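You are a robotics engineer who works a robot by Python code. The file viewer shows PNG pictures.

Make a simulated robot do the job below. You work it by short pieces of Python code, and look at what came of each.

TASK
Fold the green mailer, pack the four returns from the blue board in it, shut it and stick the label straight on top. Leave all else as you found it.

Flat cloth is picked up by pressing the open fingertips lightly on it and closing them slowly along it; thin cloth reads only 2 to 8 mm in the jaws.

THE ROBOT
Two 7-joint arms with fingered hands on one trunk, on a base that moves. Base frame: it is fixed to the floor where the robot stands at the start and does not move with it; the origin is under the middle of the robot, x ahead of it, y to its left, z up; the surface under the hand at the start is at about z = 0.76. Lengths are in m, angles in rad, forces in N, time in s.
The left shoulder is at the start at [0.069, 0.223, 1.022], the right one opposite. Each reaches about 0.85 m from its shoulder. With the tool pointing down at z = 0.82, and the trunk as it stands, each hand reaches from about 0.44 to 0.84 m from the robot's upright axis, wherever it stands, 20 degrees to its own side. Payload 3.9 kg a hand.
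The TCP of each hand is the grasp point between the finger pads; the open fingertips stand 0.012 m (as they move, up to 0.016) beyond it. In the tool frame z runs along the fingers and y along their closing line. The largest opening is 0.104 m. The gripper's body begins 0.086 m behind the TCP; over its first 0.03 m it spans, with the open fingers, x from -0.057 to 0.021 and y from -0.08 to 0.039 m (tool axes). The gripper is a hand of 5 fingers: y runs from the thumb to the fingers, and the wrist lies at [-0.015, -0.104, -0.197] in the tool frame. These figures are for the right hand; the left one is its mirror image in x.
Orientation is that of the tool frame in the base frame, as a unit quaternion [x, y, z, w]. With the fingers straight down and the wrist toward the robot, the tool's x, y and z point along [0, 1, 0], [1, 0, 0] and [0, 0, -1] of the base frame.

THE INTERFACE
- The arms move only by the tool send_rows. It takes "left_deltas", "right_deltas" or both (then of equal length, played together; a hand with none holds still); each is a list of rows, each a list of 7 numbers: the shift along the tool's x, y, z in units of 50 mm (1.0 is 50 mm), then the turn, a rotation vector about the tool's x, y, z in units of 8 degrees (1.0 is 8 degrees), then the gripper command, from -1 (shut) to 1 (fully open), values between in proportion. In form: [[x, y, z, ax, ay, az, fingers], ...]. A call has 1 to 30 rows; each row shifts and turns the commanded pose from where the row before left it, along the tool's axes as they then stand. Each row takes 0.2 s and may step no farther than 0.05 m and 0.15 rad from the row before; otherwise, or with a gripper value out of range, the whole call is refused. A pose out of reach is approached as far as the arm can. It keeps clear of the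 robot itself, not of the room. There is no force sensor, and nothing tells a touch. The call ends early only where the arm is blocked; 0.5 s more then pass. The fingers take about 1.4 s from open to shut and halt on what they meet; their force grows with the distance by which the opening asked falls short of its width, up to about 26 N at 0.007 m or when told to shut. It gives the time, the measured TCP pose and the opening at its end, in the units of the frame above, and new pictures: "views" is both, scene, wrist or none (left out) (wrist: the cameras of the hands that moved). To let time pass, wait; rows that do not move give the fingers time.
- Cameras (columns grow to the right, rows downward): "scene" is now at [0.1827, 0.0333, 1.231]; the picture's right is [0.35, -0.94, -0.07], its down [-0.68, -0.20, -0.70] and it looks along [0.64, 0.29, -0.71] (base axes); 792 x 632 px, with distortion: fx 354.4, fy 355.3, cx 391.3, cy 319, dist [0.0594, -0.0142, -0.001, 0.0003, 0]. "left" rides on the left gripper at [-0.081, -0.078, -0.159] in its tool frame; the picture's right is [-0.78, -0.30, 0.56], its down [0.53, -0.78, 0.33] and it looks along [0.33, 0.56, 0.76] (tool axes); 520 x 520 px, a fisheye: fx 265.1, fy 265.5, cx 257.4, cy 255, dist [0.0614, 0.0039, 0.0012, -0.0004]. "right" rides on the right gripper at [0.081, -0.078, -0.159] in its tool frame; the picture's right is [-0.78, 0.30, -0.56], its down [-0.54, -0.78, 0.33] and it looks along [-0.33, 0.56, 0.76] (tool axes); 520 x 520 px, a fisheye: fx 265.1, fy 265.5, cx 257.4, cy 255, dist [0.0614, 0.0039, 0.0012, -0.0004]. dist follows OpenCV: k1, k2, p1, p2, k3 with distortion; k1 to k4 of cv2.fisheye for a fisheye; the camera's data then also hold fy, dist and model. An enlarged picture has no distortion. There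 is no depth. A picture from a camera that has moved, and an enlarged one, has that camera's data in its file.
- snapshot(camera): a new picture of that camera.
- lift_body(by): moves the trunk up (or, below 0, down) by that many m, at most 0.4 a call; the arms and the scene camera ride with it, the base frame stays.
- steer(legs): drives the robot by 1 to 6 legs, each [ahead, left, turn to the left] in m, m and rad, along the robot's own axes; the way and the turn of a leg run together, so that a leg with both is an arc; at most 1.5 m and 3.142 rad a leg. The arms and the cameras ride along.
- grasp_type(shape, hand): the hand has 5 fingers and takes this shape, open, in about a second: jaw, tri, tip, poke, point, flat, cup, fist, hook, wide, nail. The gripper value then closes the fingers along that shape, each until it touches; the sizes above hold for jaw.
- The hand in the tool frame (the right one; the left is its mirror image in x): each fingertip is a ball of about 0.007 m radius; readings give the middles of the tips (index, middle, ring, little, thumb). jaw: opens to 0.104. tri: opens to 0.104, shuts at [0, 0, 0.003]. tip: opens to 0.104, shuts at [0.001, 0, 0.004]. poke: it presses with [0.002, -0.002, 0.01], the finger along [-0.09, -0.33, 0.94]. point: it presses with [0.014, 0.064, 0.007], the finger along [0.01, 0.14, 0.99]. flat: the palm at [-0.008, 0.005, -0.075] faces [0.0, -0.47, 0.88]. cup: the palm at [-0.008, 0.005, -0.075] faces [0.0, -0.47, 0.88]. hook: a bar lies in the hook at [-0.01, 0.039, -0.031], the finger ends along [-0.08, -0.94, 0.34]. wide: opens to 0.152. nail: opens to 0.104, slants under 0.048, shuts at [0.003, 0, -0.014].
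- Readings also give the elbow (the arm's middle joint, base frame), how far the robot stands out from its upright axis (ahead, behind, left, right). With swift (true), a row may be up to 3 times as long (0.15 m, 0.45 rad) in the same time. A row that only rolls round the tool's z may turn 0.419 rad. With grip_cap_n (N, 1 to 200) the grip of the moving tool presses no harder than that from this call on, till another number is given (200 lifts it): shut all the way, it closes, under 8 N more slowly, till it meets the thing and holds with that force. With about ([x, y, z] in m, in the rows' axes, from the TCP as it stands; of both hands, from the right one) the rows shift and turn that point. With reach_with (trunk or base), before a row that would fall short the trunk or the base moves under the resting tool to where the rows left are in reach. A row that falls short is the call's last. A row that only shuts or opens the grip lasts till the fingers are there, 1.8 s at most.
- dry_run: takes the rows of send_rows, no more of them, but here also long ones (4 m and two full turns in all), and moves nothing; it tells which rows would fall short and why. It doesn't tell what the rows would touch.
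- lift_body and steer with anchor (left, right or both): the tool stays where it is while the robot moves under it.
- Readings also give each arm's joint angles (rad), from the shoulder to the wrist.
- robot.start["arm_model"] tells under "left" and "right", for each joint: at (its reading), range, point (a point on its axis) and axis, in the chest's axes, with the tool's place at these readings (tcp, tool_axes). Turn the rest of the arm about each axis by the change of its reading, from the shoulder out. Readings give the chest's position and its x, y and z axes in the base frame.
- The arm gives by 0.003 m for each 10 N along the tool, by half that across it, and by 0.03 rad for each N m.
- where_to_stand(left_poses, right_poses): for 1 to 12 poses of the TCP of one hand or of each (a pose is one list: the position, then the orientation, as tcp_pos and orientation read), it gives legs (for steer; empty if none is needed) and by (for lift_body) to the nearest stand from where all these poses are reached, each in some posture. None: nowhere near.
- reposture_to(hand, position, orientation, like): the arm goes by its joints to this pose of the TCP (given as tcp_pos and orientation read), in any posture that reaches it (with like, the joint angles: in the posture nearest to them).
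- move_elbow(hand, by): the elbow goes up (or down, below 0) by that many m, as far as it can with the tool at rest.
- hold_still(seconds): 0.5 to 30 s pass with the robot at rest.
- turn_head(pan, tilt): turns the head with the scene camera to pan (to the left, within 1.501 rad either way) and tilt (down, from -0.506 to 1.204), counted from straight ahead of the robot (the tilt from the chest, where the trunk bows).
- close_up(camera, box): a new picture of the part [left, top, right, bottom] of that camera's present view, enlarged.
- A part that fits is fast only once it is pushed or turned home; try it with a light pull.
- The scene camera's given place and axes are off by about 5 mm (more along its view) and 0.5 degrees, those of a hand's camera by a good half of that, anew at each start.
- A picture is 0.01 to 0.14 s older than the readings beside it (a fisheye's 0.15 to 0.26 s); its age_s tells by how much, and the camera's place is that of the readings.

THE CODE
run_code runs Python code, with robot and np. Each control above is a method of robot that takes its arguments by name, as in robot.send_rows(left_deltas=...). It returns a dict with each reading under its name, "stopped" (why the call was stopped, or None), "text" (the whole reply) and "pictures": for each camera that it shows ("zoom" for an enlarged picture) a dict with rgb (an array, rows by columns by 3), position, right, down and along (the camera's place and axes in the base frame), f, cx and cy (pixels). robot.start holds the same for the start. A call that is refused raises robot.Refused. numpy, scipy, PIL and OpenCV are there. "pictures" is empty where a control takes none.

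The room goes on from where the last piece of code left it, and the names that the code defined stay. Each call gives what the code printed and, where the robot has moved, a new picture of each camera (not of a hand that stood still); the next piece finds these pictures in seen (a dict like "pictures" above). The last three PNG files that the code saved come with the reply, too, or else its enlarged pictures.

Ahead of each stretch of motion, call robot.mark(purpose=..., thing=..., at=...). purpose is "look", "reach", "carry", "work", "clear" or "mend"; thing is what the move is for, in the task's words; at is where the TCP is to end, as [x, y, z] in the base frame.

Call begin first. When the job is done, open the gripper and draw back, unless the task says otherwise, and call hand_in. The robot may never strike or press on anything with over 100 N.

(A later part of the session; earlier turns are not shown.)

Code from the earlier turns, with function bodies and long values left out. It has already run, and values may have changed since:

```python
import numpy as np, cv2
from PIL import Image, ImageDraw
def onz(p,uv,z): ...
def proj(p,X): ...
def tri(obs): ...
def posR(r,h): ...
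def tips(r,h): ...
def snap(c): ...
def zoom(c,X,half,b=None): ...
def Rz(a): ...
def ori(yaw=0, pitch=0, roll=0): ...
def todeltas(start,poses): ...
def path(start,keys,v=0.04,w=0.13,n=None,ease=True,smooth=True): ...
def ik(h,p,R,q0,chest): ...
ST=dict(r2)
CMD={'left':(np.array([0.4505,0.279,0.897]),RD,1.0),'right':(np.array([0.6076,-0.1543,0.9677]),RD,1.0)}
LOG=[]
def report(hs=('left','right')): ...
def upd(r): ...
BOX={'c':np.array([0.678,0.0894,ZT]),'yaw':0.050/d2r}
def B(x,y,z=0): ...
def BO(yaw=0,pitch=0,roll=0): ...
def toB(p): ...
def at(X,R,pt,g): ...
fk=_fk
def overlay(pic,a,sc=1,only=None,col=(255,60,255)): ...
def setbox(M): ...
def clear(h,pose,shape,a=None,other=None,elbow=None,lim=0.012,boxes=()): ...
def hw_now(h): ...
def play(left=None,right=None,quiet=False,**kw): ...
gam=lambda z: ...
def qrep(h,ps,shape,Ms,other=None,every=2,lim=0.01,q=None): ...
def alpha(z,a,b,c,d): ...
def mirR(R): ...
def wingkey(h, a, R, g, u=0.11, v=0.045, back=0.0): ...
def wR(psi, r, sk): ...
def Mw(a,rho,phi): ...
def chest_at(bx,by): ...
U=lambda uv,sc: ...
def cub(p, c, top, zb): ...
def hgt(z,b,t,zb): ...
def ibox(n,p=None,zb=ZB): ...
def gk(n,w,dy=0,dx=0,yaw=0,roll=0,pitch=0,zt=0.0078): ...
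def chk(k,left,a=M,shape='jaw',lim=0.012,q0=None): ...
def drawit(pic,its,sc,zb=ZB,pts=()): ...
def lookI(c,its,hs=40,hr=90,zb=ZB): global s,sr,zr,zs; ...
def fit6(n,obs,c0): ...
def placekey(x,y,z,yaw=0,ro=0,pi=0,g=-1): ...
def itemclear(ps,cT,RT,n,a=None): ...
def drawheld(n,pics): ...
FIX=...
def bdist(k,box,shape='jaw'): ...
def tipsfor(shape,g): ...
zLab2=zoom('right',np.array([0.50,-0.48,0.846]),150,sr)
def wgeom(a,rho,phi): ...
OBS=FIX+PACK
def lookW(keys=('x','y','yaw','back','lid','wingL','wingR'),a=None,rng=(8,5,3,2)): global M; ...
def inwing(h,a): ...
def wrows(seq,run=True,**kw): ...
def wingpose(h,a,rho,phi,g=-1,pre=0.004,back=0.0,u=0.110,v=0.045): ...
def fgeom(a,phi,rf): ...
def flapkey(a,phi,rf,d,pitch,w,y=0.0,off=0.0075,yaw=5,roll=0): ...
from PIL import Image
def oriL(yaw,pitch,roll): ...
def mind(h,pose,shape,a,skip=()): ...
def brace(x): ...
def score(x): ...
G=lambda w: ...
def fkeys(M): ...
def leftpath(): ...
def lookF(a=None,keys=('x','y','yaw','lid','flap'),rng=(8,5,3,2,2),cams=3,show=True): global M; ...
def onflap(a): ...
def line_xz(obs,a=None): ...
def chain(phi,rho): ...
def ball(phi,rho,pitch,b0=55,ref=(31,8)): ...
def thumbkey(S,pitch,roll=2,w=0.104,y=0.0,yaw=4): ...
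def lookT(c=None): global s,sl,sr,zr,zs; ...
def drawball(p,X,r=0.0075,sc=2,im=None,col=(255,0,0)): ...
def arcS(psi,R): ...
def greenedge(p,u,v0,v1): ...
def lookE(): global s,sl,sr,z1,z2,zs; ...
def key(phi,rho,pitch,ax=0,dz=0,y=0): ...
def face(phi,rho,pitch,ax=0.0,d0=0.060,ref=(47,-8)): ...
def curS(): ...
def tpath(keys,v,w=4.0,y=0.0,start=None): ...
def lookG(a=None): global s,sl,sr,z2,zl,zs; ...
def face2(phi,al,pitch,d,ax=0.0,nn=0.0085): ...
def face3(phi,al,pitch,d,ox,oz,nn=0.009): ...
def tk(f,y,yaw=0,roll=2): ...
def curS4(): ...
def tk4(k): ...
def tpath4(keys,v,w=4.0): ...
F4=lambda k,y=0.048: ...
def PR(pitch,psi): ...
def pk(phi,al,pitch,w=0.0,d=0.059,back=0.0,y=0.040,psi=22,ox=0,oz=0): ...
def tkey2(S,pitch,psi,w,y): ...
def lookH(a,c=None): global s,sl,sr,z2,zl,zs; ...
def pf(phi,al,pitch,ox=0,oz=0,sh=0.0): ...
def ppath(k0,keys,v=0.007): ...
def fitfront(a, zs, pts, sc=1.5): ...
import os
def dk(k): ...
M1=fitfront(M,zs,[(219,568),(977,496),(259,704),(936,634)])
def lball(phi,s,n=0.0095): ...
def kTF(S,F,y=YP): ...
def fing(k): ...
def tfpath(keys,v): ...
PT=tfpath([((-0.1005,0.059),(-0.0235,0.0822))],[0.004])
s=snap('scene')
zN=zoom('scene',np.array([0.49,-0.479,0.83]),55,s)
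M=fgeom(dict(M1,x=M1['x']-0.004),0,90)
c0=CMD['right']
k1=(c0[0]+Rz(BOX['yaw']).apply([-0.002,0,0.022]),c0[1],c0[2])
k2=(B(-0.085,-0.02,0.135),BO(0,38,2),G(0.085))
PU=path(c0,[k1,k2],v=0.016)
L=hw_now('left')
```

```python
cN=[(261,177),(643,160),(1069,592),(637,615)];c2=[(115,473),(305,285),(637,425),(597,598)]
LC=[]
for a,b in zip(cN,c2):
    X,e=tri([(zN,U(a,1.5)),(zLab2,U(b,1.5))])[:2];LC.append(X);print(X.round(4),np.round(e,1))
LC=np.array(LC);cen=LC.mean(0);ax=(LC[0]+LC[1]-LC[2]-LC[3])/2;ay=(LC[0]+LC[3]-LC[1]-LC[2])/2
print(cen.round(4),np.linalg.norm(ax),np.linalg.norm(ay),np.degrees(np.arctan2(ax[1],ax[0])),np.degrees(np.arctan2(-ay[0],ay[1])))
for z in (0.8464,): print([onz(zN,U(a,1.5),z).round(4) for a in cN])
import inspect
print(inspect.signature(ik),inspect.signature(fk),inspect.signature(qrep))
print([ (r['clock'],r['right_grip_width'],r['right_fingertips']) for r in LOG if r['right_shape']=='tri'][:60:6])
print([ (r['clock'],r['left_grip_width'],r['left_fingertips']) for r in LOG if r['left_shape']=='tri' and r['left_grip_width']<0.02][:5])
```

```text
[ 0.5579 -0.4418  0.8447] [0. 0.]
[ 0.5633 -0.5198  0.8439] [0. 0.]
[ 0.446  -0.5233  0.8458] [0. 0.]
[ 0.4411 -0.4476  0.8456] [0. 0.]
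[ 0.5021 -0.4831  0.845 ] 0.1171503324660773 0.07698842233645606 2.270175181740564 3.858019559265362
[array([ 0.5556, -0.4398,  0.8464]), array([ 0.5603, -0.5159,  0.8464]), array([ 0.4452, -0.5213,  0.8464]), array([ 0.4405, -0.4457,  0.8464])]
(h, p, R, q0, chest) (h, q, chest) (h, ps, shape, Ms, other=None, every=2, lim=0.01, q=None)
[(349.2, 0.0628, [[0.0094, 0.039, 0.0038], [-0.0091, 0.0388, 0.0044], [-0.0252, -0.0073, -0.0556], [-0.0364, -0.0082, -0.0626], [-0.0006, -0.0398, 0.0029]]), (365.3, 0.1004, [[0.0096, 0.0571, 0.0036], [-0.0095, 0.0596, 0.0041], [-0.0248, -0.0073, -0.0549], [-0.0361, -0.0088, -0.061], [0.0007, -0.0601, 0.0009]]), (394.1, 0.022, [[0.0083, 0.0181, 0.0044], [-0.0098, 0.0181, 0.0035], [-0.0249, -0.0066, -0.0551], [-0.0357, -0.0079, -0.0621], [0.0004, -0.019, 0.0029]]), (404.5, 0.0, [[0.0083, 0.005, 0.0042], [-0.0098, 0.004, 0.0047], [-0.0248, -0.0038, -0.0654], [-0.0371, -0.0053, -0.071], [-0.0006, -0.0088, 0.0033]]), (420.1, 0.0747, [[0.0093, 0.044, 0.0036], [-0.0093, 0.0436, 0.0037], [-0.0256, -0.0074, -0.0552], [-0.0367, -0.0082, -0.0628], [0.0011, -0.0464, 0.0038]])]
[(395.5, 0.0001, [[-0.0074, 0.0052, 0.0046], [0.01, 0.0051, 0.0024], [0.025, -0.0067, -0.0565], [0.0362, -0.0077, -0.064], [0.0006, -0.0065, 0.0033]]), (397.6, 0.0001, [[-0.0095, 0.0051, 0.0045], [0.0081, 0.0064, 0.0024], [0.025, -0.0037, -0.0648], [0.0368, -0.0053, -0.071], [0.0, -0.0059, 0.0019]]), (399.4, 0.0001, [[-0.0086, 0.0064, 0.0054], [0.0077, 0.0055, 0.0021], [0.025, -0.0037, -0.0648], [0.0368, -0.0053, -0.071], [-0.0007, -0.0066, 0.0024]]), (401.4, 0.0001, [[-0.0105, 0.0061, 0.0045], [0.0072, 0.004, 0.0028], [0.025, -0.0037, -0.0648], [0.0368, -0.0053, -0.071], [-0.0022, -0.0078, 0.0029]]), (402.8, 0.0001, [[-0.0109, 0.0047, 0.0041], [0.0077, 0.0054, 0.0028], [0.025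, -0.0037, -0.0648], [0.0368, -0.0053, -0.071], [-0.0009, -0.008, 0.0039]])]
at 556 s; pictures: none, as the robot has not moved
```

```python
LY=3.2;LE=np.array([0.4432,-0.4845,0.8457]);lu=Rz(LY).apply([1,0,0])
def lk(inset,w,dz=0,pitch=90): return at(LE+inset*lu+[0,0,dz],ori(LY,pitch,0),np.array([0,0,0.0035]),G(w))
c0=(CMD['right'][0],CMD['right'][1],1.0)
keys=[(np.array([0.412,-0.15,0.895]),ori(6,58,0),G(0.08)),(np.array([0.412,-0.33,0.872]),ori(4,81,0),G(0.05)),lk(-0.030,0.032)]
PL=path(c0,keys,v=0.04,w=0.11);print(len(PL))
for p in PL: print(p[0].round(3),round(p[2],2),clear('right',p,'tri',M,boxes=FIX))
for k in (lk(0.009,0.032),lk(0.009,0)): print(clear('right',k,'tri',M,boxes=FIX,lim=0.03))
r=robot.dry_run(right_deltas=todeltas(CMD['right'],PL+path(PL[-1],[lk(0.009,0.03)],v=0.02)));print(r['text'][:700])
q=qrep('right',PL,'tri',M)
```

```text
13
[ 0.39  -0.053  0.895] 0.93 
[ 0.402 -0.087  0.895] 0.79 
[ 0.41  -0.122  0.895] 0.65 
[ 0.412 -0.158  0.895] 0.51 
[ 0.412 -0.196  0.892] 0.39 
[ 0.412 -0.235  0.887] 0.26 
[ 0.412 -0.274  0.881] 0.14 
[ 0.412 -0.313  0.875] 0.01 
[ 0.412 -0.352  0.869] -0.09 
[ 0.412 -0.39   0.863] -0.17 
[ 0.411 -0.429  0.856] -0.26 
[ 0.41  -0.467  0.849] -0.34 
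[ 0.41  -0.486  0.846] -0.38 
table:cuff 22,t1 27,palm 27 | board:t1 17 | printer:t3 14 | bar:t3 15,m3 20,i3 20 | label:m3 14,i3 14,t3 16
table:cuff 22,t1 27,palm 27 | board:t1 18 | printer:t3 14,m3 14,i3 15 | bar:t3 7,m3 8,i3 9 | label:m3 -2,i3 -2,t3 -0
every row is in reach
right fingertips at the last pose, as now bent (base frame): [[0.455, -0.479, 0.895], [0.456, -0.496, 0.895], [0.453, -0.513, 0.895], [0.44, -0.528, 0.892], [0.455, -0.486, 0.794]]
0 [ 0.39  -0.053  0.895] [ 1.47  0.58 -1.48  2.4  -0.04 -1.7   1.49] e0 
2 [ 0.41  -0.122  0.895] [ 1.4   0.86 -1.58  2.42 -0.39 -1.46  1.59] e0 
4 [ 0.412 -0.196  0.892] [ 1.31  1.12 -1.65  2.39 -0.77 -1.28  1.82] e0 
6 [ 0.412 -0.274  0.881] [ 1.23  1.3  -1.71  2.24 -1.16 -1.23  2.19] e0 
8 [ 0.412 -0.352  0.869] [ 1.18  1.37 -1.75  2.02 -1.42 -1.33  2.53] e0 
10 [ 0.411 -0.429  0.856] [ 1.15  1.41 -1.77  1.79 -1.53 -1.42  2.8 ] e0 
12 [ 0.41  -0.486  0.846] [ 1.07  1.39 -1.73  1.58 -1.57 -1.5   2.97] e0
at 556 s; pictures: scene
```

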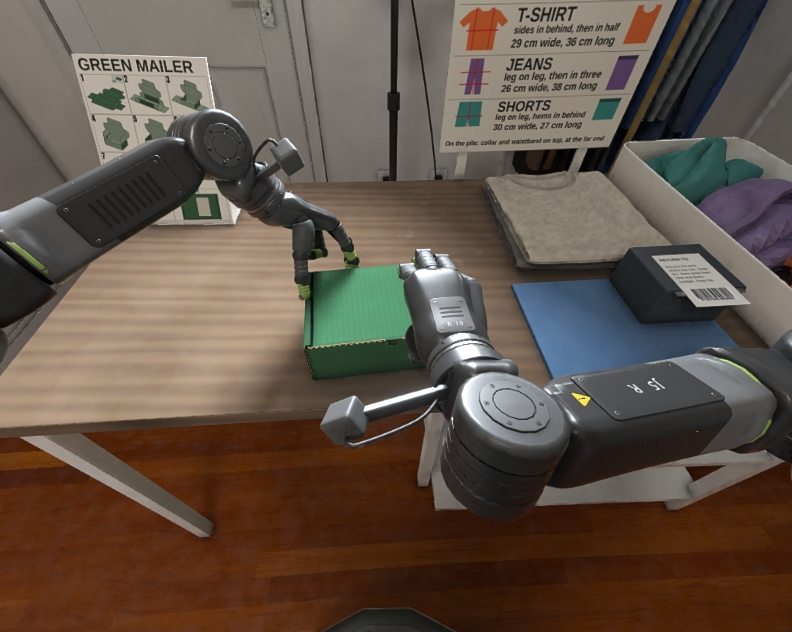

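```python
E=np.array([r['right_elbow'] for r in LOG]);print(E[np.argsort(E[:,1])[:8]]);print(E[np.argsort(E[:,2])[:4]])
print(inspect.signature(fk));
print(fk('right',np.array([1.07,1.39,-1.73,1.58,-1.57,-1.5,2.97]),ST))
print(sorted(os.listdir('/workdir/pics'))[:80])
```

```text
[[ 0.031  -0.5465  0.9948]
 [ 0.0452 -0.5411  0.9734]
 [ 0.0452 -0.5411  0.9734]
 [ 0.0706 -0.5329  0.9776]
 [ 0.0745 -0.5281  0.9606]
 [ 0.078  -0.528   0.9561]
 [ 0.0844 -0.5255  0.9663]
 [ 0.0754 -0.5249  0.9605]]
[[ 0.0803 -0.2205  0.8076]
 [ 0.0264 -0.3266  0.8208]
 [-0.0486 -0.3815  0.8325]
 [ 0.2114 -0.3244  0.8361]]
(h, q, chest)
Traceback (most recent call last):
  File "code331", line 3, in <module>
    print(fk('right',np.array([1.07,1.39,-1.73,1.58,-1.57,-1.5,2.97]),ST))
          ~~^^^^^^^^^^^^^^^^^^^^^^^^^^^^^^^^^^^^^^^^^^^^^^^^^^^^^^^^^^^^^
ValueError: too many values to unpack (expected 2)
at 556 s; pictures: none, as the robot has not moved
```

```python
robot.mark(purpose='reach',thing='label',at=list(map(float,lk(0.009,0)[0])))
upd(robot.grasp_type(shape='tri',hand='right'));CMD['right']=c0
print(ST['right_shape'],ST['right_grip_width'],(posR(ST,'right')[0]-c0[0]).round(4))
play(right=PL)
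s=snap('scene');sr=snap('right');print(tips(ST,'right').round(4))
zs=zoom('scene',LE,55,s);z2=zoom('right',LE,80,sr)
def labpts(c=None,yaw=None): 
    return np.array([LE+Rz(LY).apply(v) for v in ([0.116,0.0383,0],[0.116,-0.0383,0],[0,-0.0383,0],[0,0.0383,0])])
def showpoly(p,polys,sc,fn,balls=(),g=True):
    im=Image.fromarray(gam(p) if g else p['rgb']);im=im.resize((int(im.width*sc),int(im.height*sc)),Image.LANCZOS);D=ImageDraw.Draw(im)
    for P in polys:
        u=(proj(p,np.array(P))+0.5)*sc-0.5;D.line([tuple(x) for x in np.vstack([u,u[:1]])],fill=(255,60,255))
    for b in balls:
        u=(proj(p,b)+0.5)*sc-0.5;rr=p['f']*0.007/((b-p['position'])@np.array(p['along']))*sc;D.ellipse([u[0]-rr,u[1]-rr,u[0]+rr,u[1]+rr],outline=(0,255,255))
    im.save('/workdir/%s.png'%fn)
T=tips(ST,'right')[[0,1,4]]
showpoly(z2,[labpts()],2,'a',T);showpoly(zs,[labpts()],1.5,'b',T)
```

```text
tri 0.0965 [ 0.0017 -0.0033  0.0002]
right pos [ 0.4129 -0.4873  0.8439] err mm [ 3.1 -0.9 -1.8] rot err deg [ 0.3  0.2 -0. ] w 0.0311 tri q [1.1, 1.395, -1.747, 1.583, -1.569, -1.497, 2.997] elbow [0.0171, -0.548, 0.9713]
clock 561.3
[[ 0.4163 -0.4776  0.8669]
 [ 0.417  -0.4959  0.8674]
 [ 0.3601 -0.5145  0.8373]
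 [ 0.3521 -0.5282  0.8359]
 [ 0.4159 -0.4871  0.8198]]
at 561 s; pictures: scene, right, a.png, b.png
```

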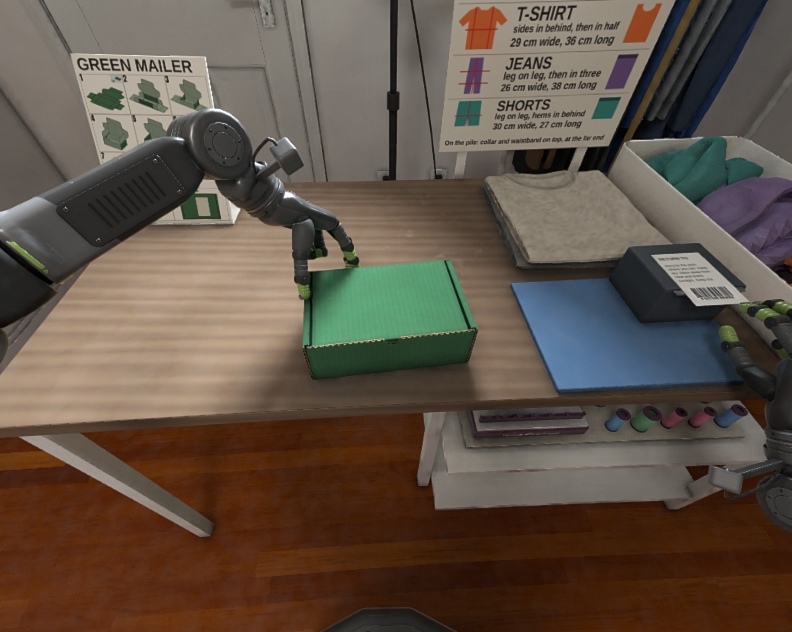

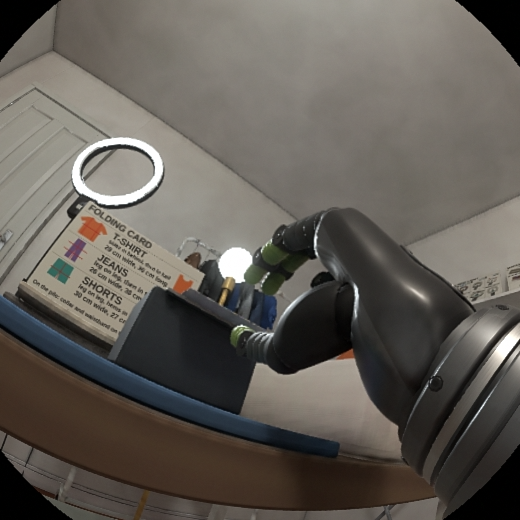

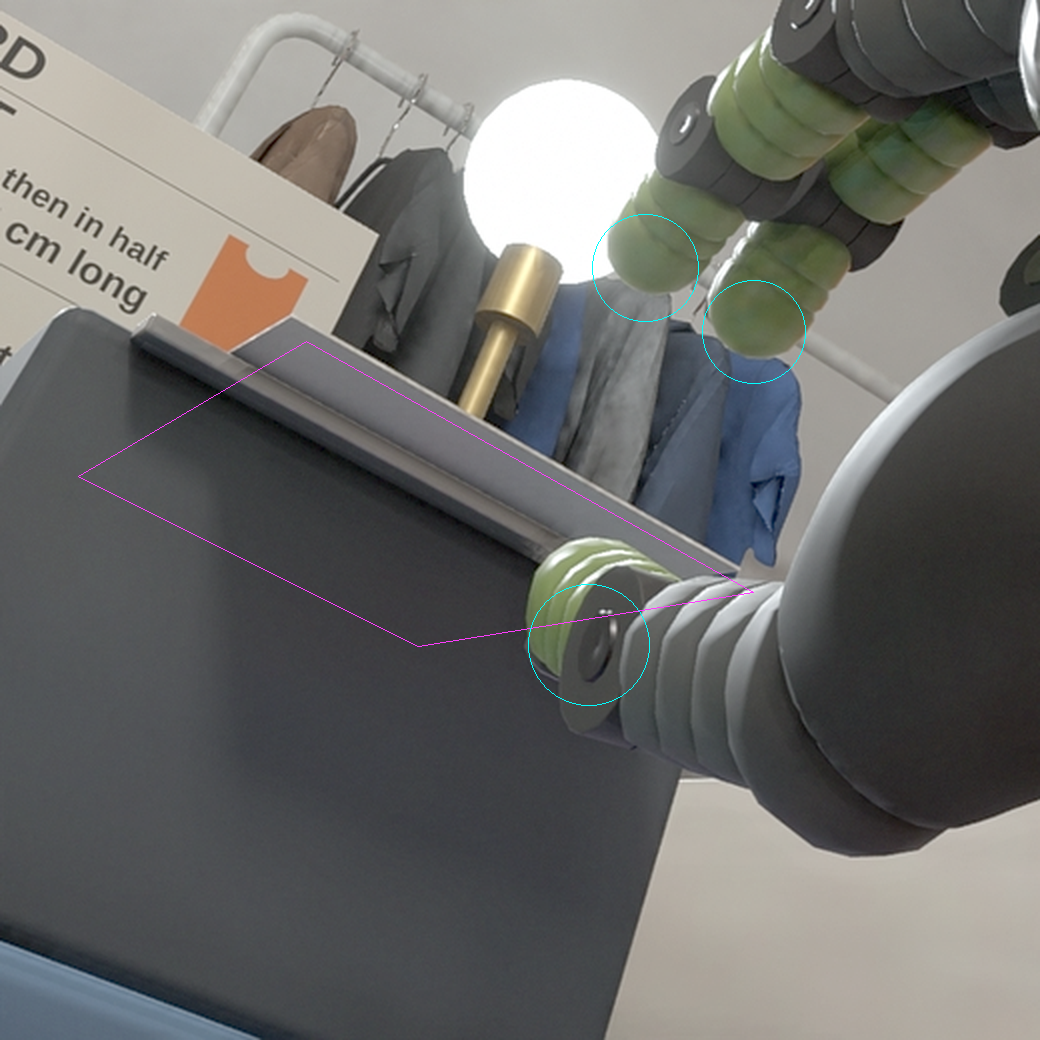

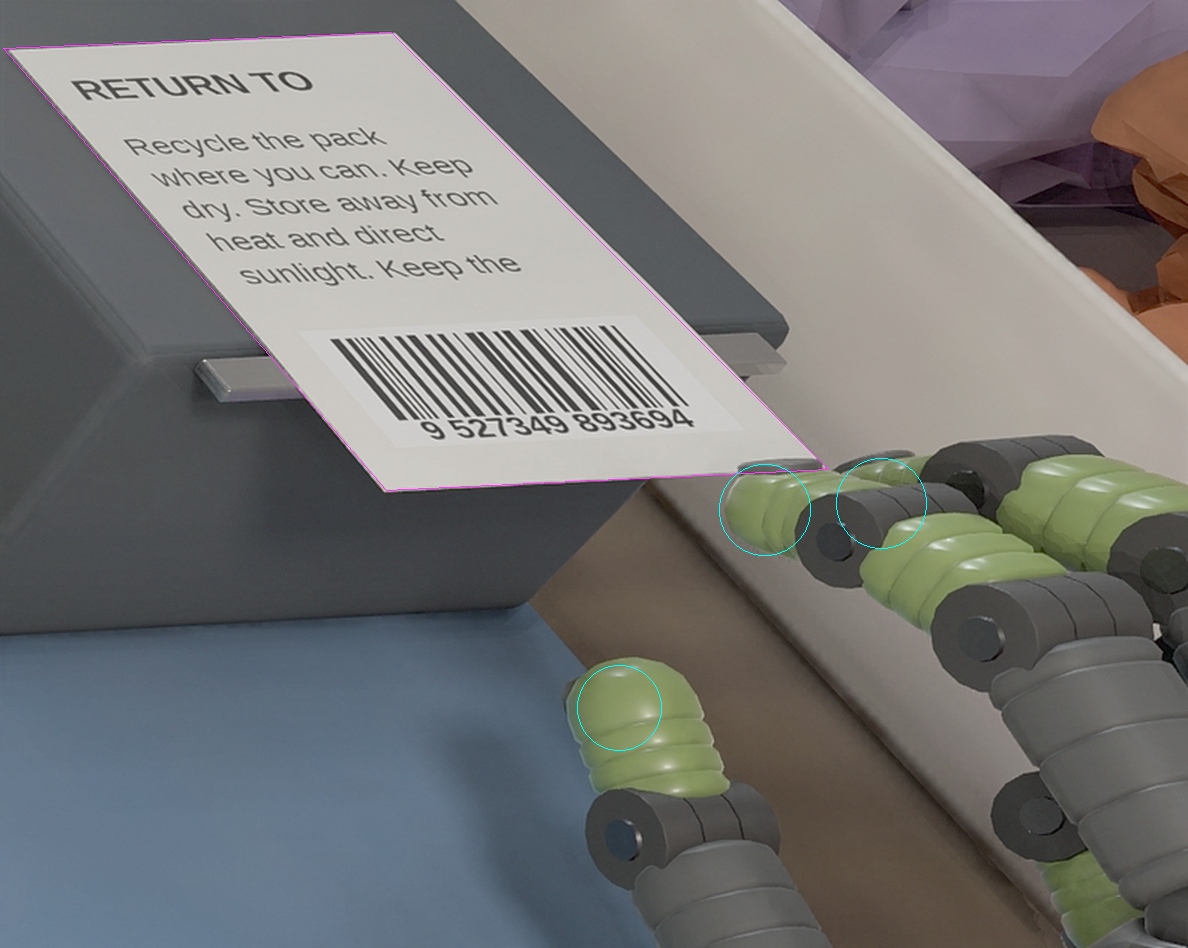

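```python
zB=zoom('scene',B(0,0,0.06),85,s)
kG=lk(0.007,0.024,dz=0.002);kC=(kG[0],kG[1],-1.0)
P1=path(CMD['right'],[kG],v=0.012)
kL=(kC[0]+np.array([-0.010,0.002,0.022]),kC[1],-1.0)
P3=path(kC,[kL],v=0.006)
print(robot.dry_run(right_deltas=todeltas(CMD['right'],P1+[kC]+P3))['text'][:200])
robot.mark(purpose='reach',thing='label',at=list(map(float,kG[0])))
play(right=P1+[kC])
print(tips(ST,'right')[[0,1,4]].round(4),ST['right_fingertips'])
s=snap('scene');sr=snap('right')
zs=zoom('scene',LE+[0.03,0,0],55,s);z2=zoom('right',LE,80,sr)
T=tips(ST,'right')[[0,1,4]]
showpoly(z2,[labpts()],2,'a',T);showpoly(zs,[labpts()],1.5,'b',T)
overlay(zB,M,1.5,only=['lid','front','sp']).save('/workdir/c.png')
```

```text
every row is in reach
right fingertips at the last pose, as now bent (base frame): [[0.443, -0.474, 0.892], [0.444, -0.492, 0.892], [0.386, -0.511, 0.862], [0.38, -0.523, 0.861], [0.442, -0.483, 0.845
right pos [ 0.4502 -0.4828  0.8463] err mm [ 3.5  1.5 -1.4] rot err deg [ 0.3  0.2 -0. ] w 0.0 tri q [1.129, 1.318, -1.705, 1.491, -1.557, -1.428, 3.012] elbow [0.0375, -0.5403, 0.9622]
clock 564.8
[[ 0.4537 -0.4754  0.8502]
 [ 0.4537 -0.4926  0.8503]
 [ 0.453  -0.4831  0.8403]] [[0.0072, 0.0039, 0.0039], [-0.01, 0.0041, 0.0029], [-0.0249, -0.0068, -0.0628], [-0.0359, -0.0071, -0.0694], [-0.0005, -0.006, 0.0028]]
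at 565 s; pictures: scene, right, a.png, b.png, c.png
```

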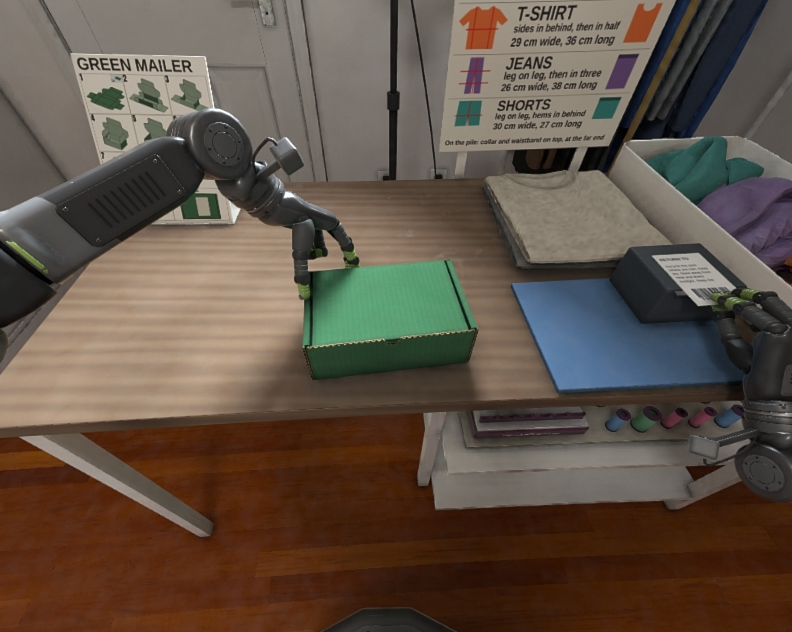

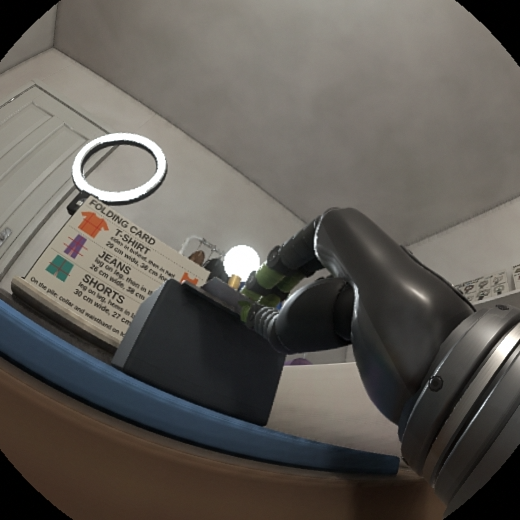

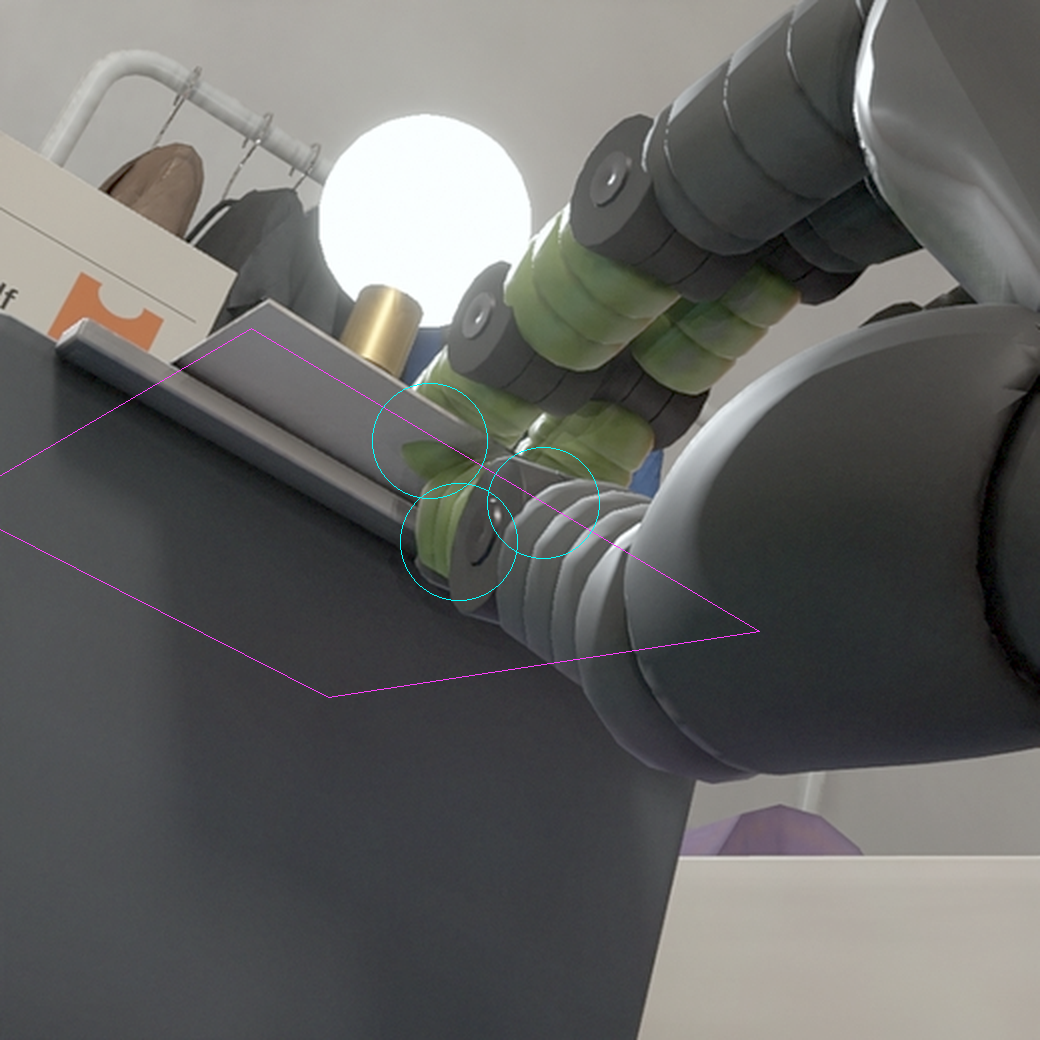

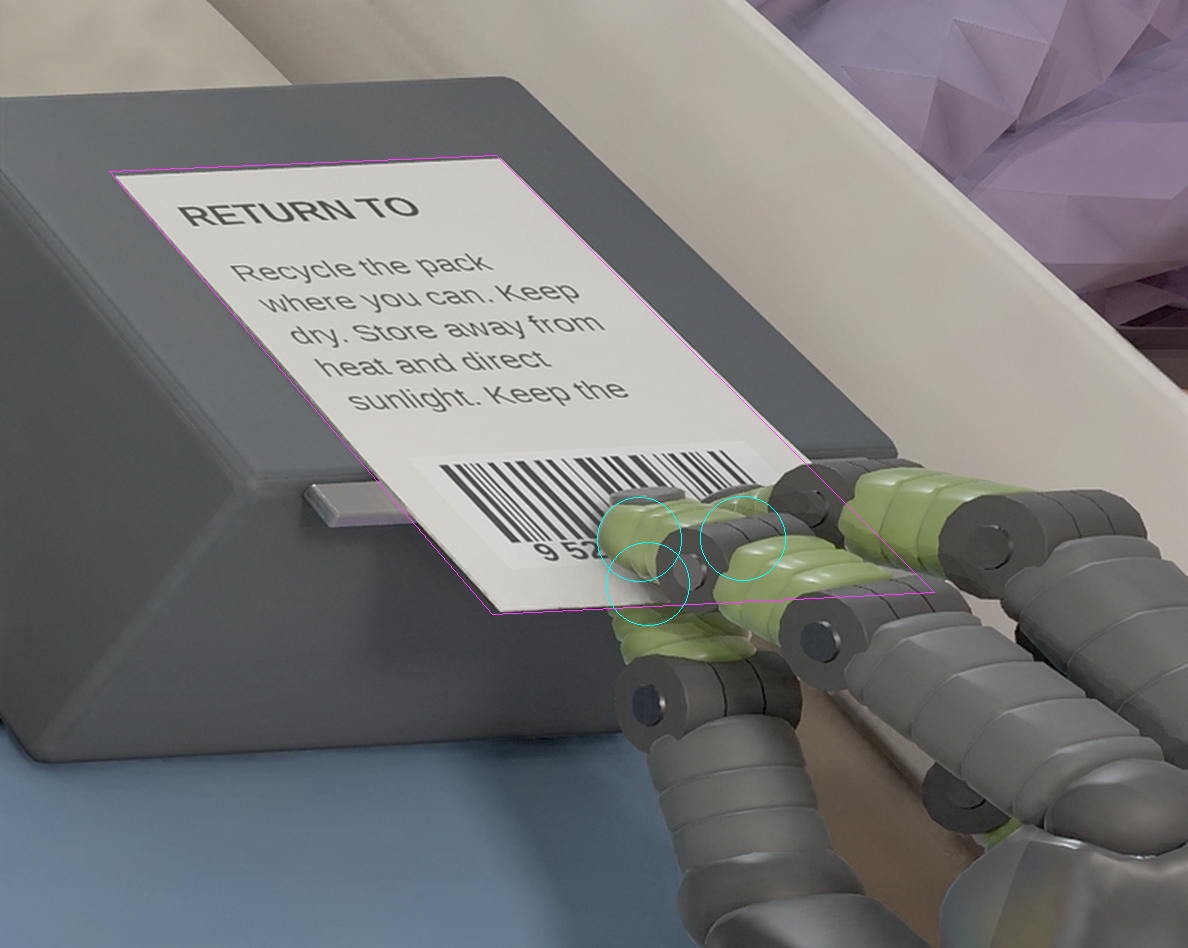

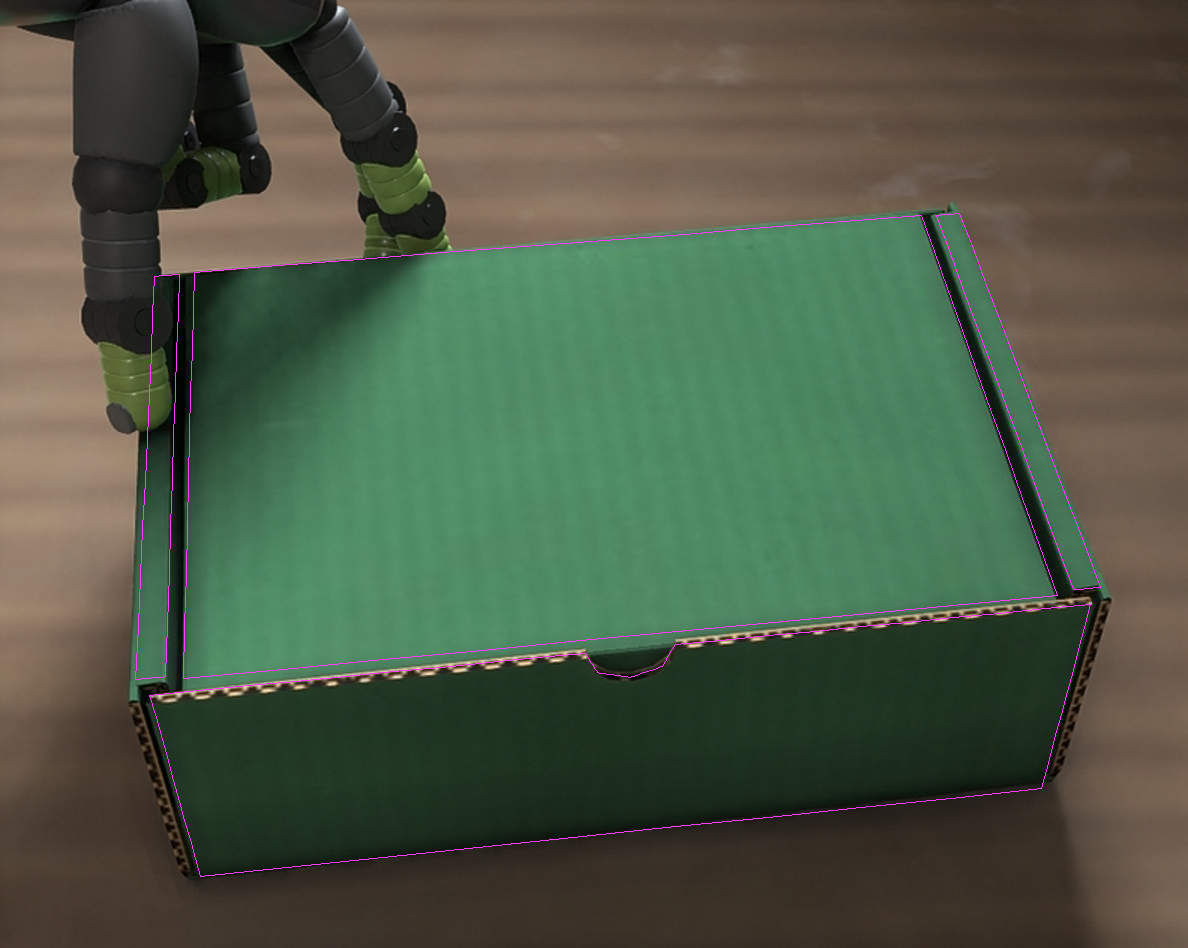

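```python
robot.mark(purpose='carry',thing='label',at=list(map(float,kL[0])))
play(right=P3)
print(tips(ST,'right')[[0,1,4]].round(4),ST['right_fingertips'])
s=snap('scene');sr=snap('right')
zs=zoom('scene',LE+[0.03,0,0.02],55,s);z2=zoom('right',LE+[0.03,0,0.02],80,sr)
T=tips(ST,'right')[[0,1,4]];dl=kL[0]-kC[0]
showpoly(z2,[labpts()+dl],2,'a',T);showpoly(zs,[labpts()+dl],1.5,'b',T)
```

```text
right pos [ 0.4381 -0.4834  0.8697] err mm [ 1.4 -1.1  0. ] rot err deg [0.3 0.2 0. ] w 0.0 tri q [1.145, 1.388, -1.688, 1.585, -1.557, -1.395, 2.988] elbow [0.0222, -0.5468, 0.9718]
clock 566.5
[[ 0.4416 -0.476   0.8736]
 [ 0.4416 -0.4932  0.8737]
 [ 0.4409 -0.4837  0.8637]] [[0.0072, 0.0039, 0.0039], [-0.01, 0.0041, 0.0029], [-0.0243, -0.0041, -0.0663], [-0.0371, -0.0061, -0.0703], [-0.0005, -0.006, 0.0028]]
at 567 s; pictures: scene, right, a.png, b.png
```

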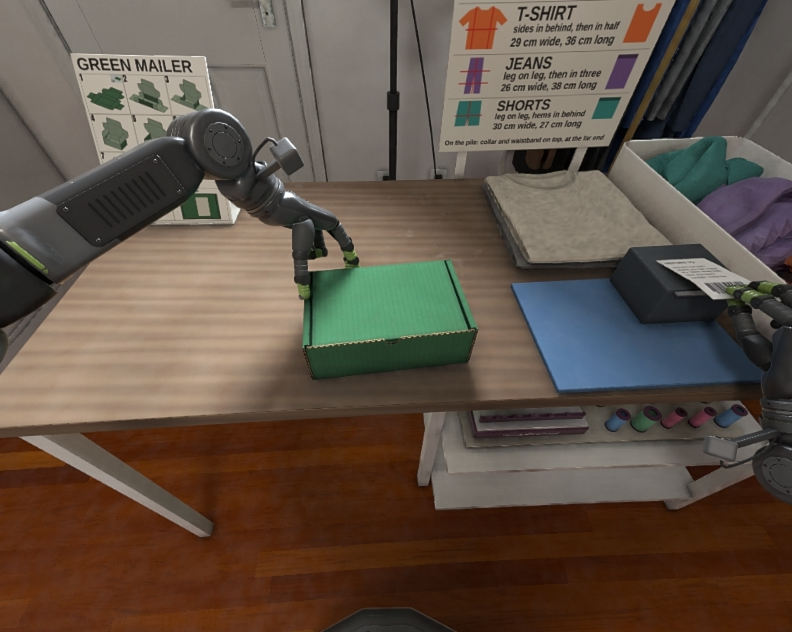

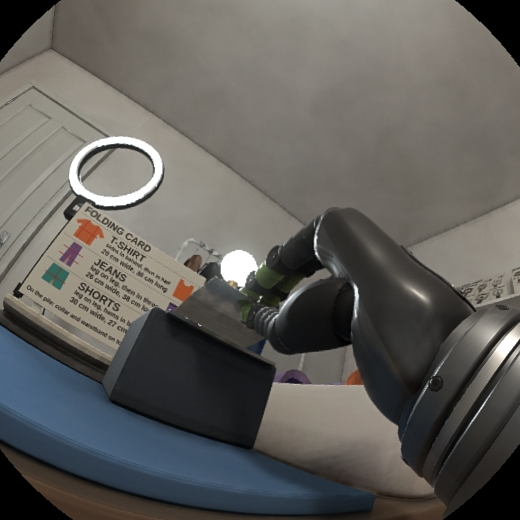

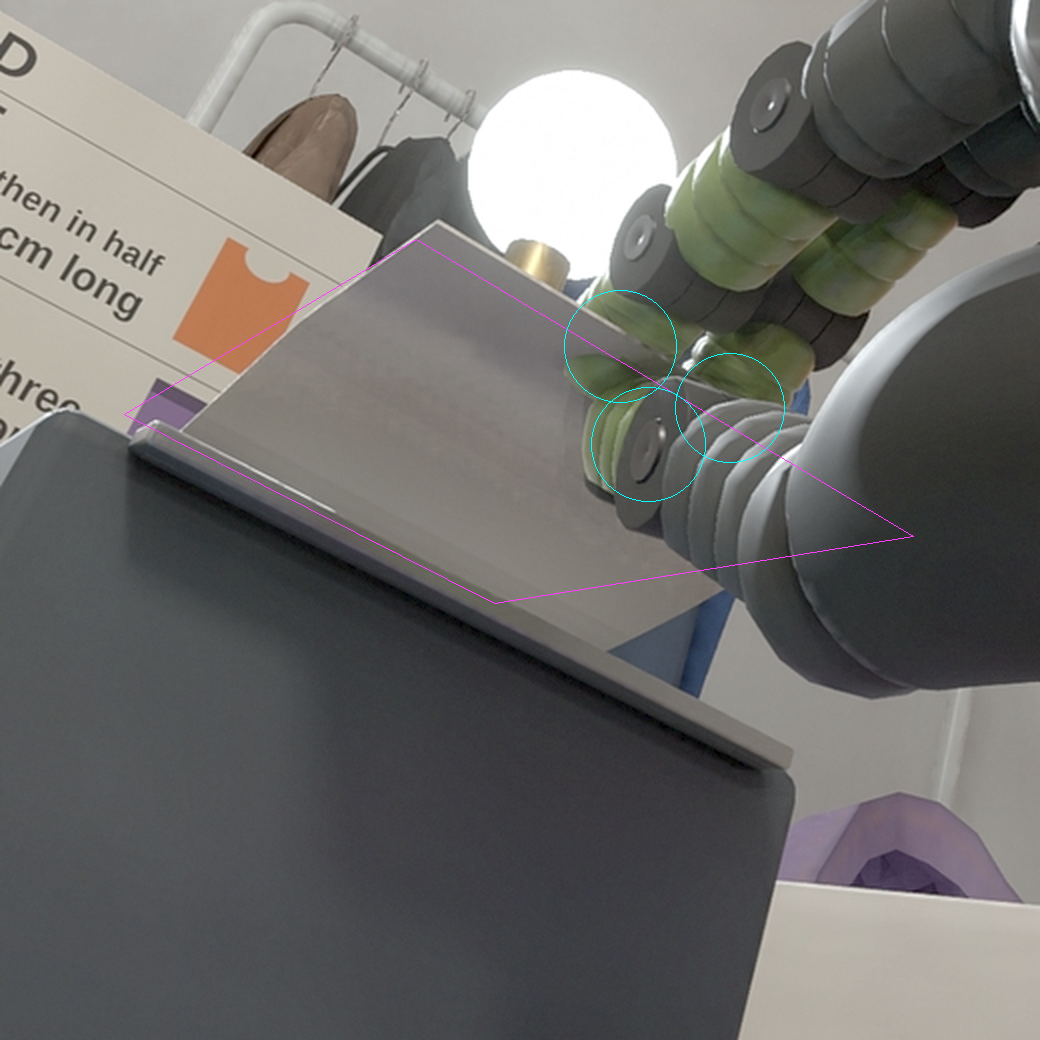

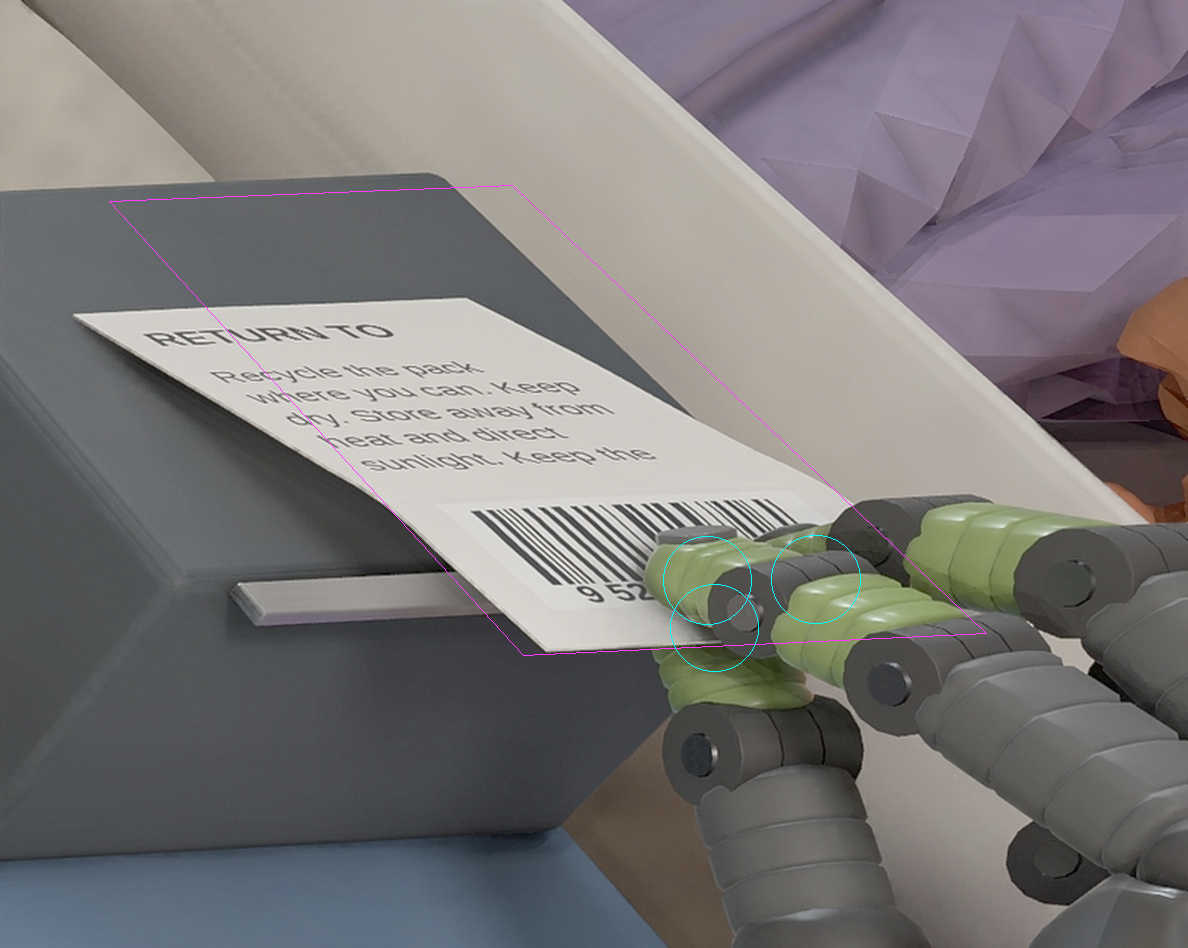

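```python
print(onz(zs,U((74,315),1.5),0.8457).round(4),onz(zs,U((466,298),1.5),0.8457).round(4),labpts()[:2].round(4))
kL2=(kL[0]+np.array([-0.006,0.012,0.045]),kL[1],-1.0)
P4=path(CMD['right'],[kL2],v=0.01)
print(robot.dry_run(right_deltas=todeltas(CMD['right'],P4))['text'][:60])
robot.mark(purpose='carry',thing='label',at=list(map(float,kL2[0])))
play(right=P4)
s=snap('scene');sr=snap('right');dl=kL2[0]-kC[0]
zs=zoom('scene',LE+dl+[0.04,0,-0.02],60,s);z2=zoom('right',LE+dl+[0.04,0,-0.02],80,sr)
T=tips(ST,'right')[[0,1,4]]
showpoly(z2,[labpts()+dl],2,'a',T);showpoly(zs,[labpts()+dl],1.5,'b',T)
```

```text
[ 0.5417 -0.4408  0.8457] [ 0.5461 -0.5168  0.8457] [[ 0.5569 -0.4398  0.8457]
 [ 0.5612 -0.5163  0.8457]]
every row is in reach
right fingertips at the last pose, as 
right pos [ 0.4333 -0.4702  0.9139] err mm [ 2.6  0.1 -0.8] rot err deg [ 0.3  0.2 -0.1] w 0.0 tri q [1.187, 1.484, -1.634, 1.74, -1.538, -1.299, 2.923] elbow [0.0004, -0.5509, 0.9917]
clock 568.0
at 568 s; pictures: scene, right, a.png, b.png
```

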